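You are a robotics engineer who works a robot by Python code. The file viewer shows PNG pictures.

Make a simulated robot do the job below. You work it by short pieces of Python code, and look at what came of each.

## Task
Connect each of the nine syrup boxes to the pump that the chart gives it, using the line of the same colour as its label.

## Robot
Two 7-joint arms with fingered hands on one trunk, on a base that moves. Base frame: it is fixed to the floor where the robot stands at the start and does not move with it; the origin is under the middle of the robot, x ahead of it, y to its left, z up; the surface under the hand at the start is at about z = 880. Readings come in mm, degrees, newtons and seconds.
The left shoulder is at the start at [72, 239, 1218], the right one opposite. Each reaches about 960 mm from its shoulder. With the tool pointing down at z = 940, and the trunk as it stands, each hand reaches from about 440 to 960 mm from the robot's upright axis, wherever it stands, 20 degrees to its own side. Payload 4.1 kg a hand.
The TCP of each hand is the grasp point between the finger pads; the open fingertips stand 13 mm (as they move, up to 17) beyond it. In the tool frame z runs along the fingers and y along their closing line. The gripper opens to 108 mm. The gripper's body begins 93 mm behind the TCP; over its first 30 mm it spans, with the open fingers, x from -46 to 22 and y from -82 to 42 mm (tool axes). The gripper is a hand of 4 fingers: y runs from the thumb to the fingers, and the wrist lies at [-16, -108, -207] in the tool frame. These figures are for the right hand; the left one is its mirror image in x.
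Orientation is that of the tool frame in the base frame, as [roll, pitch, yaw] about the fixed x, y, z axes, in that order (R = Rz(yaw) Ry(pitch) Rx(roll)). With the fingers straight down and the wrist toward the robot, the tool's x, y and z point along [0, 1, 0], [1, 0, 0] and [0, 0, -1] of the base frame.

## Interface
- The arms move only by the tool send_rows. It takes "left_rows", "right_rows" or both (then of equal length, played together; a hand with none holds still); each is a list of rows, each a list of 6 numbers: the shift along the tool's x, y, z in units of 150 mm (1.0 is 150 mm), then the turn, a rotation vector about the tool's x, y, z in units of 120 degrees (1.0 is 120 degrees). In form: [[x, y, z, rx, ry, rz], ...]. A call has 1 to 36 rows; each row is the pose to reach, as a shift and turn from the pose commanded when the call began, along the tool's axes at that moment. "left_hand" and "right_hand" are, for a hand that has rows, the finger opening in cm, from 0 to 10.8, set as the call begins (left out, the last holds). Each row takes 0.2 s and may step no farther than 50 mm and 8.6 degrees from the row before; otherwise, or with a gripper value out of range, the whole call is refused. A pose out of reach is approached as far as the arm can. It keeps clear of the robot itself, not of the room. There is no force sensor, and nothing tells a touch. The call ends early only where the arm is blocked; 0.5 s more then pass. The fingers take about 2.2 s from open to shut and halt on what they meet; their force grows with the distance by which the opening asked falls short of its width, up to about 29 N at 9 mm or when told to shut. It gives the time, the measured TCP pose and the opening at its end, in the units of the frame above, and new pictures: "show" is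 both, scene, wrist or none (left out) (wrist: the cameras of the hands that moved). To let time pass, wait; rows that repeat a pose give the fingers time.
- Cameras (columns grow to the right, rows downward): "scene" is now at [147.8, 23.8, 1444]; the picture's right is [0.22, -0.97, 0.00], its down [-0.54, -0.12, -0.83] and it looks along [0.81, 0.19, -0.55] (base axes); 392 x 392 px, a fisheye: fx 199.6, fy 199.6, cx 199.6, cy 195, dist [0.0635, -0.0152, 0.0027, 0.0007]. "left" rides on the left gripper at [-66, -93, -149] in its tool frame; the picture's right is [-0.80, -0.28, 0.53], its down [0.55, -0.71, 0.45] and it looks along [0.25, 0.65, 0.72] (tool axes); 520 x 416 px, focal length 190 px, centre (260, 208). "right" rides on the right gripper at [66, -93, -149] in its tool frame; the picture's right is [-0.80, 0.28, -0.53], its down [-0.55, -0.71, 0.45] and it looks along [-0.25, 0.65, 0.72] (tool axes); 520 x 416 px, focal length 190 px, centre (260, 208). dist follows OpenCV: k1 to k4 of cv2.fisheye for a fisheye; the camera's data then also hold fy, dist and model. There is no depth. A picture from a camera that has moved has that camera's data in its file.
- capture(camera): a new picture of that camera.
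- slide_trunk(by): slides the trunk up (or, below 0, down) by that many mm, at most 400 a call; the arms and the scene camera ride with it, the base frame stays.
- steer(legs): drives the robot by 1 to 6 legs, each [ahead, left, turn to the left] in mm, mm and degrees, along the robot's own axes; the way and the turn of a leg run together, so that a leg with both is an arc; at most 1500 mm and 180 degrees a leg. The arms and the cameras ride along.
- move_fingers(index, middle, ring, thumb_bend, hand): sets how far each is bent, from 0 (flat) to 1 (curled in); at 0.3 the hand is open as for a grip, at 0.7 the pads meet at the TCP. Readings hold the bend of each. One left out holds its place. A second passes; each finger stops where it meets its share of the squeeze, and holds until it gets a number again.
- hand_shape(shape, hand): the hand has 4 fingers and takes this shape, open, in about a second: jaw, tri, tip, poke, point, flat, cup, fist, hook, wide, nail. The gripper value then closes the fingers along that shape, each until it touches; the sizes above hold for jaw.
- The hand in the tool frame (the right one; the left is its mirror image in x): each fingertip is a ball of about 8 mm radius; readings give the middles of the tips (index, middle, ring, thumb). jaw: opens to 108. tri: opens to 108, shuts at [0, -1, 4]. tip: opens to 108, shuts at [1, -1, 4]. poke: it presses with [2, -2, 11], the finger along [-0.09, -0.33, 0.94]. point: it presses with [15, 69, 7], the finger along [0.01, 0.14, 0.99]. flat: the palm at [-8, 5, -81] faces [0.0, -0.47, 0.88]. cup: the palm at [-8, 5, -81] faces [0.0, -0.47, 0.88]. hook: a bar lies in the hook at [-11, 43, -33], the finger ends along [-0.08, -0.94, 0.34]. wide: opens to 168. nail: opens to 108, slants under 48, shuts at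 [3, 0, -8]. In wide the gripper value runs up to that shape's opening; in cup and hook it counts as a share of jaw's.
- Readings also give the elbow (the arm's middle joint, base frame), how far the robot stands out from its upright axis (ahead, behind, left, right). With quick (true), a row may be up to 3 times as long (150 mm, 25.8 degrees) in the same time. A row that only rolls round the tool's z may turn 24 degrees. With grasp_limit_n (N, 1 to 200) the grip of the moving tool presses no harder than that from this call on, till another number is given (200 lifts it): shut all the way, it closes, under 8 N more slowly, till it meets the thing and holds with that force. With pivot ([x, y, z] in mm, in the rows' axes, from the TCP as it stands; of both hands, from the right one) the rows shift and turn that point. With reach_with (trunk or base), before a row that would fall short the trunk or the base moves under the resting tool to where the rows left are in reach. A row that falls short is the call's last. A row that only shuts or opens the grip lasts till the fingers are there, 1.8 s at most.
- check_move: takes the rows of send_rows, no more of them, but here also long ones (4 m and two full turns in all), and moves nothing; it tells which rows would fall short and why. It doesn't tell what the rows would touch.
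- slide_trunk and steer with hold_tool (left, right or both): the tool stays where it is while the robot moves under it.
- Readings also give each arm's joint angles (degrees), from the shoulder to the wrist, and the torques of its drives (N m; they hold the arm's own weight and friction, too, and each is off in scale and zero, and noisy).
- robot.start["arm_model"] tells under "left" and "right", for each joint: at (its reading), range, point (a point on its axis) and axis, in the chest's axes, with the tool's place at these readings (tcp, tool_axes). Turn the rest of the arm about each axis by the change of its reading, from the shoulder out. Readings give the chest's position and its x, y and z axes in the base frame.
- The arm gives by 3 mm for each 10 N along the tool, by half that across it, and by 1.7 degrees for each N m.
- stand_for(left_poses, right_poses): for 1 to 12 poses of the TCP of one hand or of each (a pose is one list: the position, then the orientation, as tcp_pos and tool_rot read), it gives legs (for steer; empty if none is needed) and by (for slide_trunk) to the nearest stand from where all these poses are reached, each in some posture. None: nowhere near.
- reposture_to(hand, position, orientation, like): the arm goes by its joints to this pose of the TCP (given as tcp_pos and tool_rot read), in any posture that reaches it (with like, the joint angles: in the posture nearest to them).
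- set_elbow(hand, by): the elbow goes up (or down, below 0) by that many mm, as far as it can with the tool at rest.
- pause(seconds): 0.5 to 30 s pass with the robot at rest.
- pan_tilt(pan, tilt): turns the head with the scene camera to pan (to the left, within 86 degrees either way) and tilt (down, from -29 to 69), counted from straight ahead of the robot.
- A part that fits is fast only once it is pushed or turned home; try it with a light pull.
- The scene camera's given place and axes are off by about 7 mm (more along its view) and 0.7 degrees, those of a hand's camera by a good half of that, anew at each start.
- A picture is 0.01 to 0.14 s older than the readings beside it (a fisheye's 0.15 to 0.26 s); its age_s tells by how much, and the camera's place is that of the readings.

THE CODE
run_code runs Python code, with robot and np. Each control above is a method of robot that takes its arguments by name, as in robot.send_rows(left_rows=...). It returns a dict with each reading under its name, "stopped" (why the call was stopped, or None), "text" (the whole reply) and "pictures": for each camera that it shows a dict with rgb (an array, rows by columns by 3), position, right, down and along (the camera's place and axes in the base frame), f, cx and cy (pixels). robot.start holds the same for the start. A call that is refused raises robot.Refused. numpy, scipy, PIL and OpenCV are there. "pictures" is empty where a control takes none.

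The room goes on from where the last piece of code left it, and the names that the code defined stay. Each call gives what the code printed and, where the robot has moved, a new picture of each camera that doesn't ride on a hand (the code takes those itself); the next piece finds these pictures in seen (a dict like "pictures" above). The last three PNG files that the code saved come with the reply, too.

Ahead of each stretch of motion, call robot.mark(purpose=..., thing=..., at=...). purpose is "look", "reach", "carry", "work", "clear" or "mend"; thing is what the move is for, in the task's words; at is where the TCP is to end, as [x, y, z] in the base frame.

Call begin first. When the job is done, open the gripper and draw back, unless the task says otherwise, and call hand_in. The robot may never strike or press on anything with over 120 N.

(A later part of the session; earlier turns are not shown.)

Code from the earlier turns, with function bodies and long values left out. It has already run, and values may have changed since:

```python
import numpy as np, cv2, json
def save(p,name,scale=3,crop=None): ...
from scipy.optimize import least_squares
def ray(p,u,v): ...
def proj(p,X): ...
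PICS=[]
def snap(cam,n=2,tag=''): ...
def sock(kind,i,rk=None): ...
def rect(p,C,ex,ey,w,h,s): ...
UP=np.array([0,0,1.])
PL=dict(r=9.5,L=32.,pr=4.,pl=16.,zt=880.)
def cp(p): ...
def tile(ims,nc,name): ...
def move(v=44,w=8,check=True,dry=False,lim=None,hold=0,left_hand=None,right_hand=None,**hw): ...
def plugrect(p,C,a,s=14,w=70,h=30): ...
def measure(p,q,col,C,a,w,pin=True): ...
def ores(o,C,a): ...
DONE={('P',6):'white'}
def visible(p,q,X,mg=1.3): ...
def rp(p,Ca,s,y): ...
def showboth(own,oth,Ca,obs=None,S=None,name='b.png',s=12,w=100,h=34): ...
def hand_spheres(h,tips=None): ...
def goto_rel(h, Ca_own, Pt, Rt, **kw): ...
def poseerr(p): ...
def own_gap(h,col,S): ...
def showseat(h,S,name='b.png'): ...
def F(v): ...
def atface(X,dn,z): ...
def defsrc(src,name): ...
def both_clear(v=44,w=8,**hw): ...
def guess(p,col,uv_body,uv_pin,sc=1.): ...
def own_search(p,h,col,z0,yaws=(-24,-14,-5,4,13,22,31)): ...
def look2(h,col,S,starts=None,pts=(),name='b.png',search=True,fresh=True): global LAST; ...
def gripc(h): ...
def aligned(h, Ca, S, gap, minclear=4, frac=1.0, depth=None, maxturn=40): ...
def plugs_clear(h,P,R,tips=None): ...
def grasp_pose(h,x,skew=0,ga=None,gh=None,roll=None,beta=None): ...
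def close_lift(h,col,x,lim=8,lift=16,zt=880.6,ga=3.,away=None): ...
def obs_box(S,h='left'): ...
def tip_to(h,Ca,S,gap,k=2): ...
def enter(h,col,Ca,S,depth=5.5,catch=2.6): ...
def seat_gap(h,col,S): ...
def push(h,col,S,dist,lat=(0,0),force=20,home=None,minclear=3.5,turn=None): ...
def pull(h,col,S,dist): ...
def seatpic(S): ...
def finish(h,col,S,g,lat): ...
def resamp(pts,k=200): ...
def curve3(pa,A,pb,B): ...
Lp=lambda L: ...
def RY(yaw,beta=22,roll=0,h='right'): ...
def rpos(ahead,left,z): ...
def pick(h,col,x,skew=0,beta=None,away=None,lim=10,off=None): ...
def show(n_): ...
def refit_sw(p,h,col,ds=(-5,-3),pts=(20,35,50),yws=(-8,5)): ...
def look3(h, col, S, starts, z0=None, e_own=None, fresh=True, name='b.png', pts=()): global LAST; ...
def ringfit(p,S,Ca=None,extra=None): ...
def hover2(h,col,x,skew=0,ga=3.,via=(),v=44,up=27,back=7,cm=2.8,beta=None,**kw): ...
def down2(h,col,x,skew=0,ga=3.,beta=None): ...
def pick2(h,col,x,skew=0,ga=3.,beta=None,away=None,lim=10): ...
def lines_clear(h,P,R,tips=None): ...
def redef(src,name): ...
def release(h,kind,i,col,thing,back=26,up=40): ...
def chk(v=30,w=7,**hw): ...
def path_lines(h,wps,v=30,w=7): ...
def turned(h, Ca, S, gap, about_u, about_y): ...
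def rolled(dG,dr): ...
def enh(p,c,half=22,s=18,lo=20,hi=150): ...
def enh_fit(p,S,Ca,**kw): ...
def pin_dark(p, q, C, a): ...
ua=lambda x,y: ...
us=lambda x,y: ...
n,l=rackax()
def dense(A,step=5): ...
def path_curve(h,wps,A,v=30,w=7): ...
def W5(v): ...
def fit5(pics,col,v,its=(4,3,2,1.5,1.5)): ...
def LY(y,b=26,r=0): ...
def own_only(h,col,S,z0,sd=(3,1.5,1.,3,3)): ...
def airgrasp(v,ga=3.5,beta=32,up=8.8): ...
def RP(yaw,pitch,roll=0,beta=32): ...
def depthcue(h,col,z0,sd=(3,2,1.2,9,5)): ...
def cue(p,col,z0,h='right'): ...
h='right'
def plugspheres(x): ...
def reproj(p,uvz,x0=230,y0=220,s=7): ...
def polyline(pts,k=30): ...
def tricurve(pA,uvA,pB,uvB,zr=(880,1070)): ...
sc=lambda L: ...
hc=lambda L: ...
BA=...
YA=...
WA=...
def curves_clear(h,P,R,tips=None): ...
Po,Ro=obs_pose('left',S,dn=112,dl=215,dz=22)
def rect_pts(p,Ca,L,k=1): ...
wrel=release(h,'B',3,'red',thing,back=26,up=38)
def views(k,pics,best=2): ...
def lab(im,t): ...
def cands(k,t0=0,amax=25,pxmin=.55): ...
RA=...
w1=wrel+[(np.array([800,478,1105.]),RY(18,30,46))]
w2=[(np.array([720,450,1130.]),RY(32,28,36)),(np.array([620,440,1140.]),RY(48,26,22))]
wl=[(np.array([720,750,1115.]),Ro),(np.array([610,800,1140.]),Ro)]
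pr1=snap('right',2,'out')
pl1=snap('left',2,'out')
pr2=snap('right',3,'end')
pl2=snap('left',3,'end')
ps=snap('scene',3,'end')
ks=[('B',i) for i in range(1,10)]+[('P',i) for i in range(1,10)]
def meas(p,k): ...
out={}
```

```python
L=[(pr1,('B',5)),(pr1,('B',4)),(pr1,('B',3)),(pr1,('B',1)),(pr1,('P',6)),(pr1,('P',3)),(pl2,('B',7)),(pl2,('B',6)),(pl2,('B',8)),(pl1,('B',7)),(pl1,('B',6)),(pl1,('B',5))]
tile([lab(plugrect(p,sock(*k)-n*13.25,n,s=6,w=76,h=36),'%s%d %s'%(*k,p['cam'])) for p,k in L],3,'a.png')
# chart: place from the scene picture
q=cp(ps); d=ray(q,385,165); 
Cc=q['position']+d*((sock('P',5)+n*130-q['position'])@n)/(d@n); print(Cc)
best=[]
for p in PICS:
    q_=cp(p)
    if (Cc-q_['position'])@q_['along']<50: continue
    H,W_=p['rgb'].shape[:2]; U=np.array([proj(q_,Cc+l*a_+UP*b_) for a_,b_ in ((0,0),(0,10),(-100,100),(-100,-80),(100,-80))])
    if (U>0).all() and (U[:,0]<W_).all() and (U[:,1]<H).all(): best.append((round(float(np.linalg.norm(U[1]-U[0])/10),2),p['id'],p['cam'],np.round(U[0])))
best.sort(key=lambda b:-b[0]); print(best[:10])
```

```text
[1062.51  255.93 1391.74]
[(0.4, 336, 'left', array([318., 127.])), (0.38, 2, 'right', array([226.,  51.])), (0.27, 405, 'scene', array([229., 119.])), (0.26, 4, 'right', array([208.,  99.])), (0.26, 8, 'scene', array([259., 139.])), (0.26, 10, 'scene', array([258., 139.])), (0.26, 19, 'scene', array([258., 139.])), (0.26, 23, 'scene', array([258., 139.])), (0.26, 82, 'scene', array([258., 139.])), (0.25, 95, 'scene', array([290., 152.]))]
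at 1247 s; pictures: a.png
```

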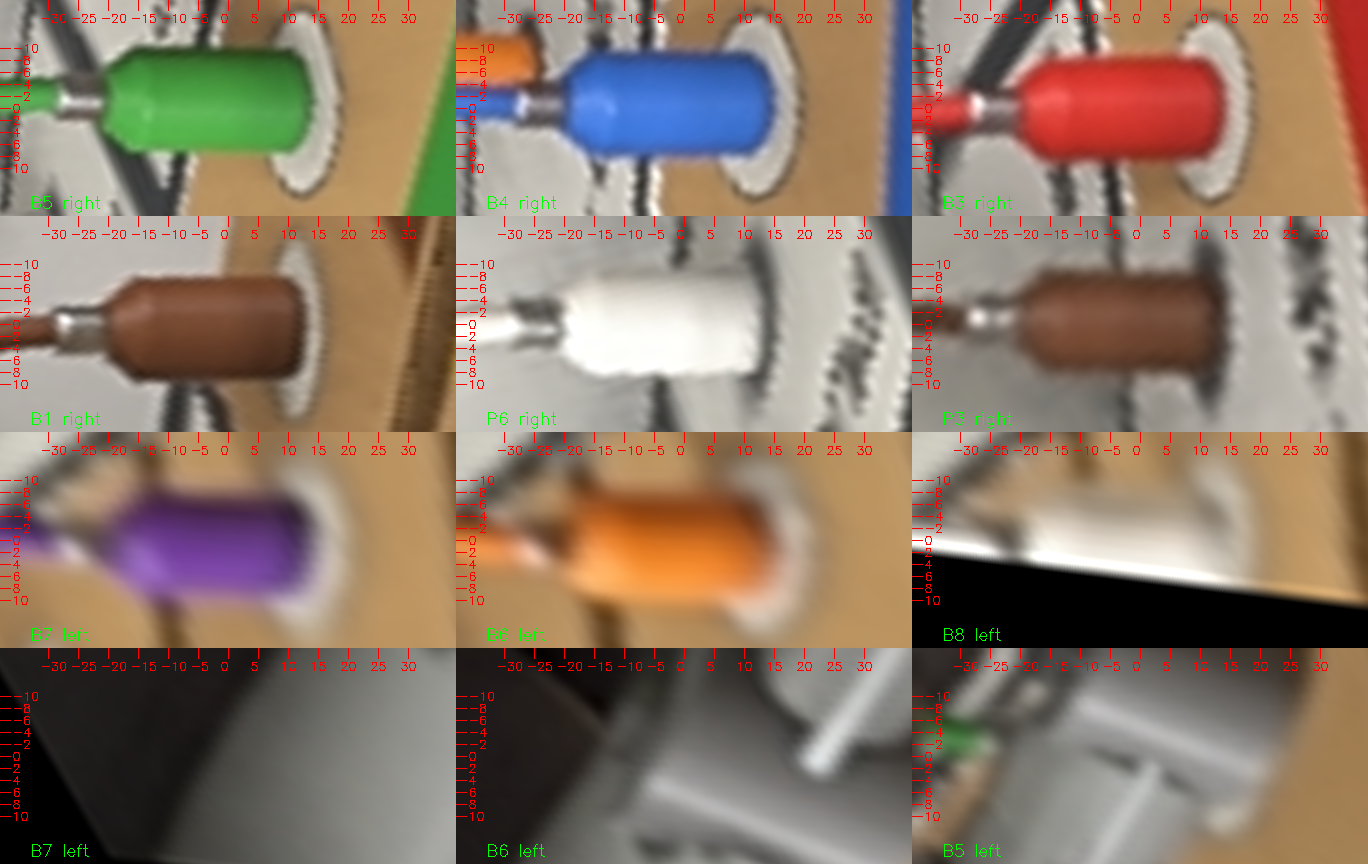

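```python
ims=[]
for i in (336,2,405):
    im=rect(cp(PICS[i]),Cc+l*0+UP*20,-l,-UP,380,330,1.5); ims.append(im)
tile(ims,3,'a.png')
```

```text
at 1247 s; pictures: a.png
```

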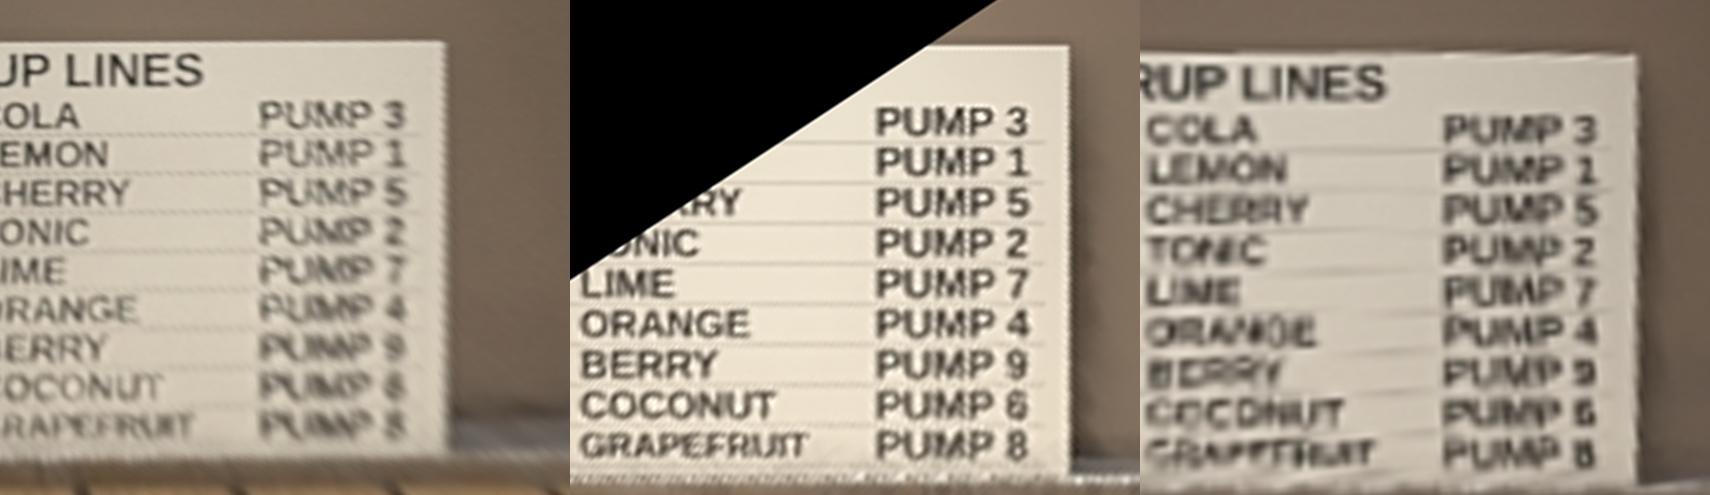

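Request:
hand_in()

```text
Handed in.
```

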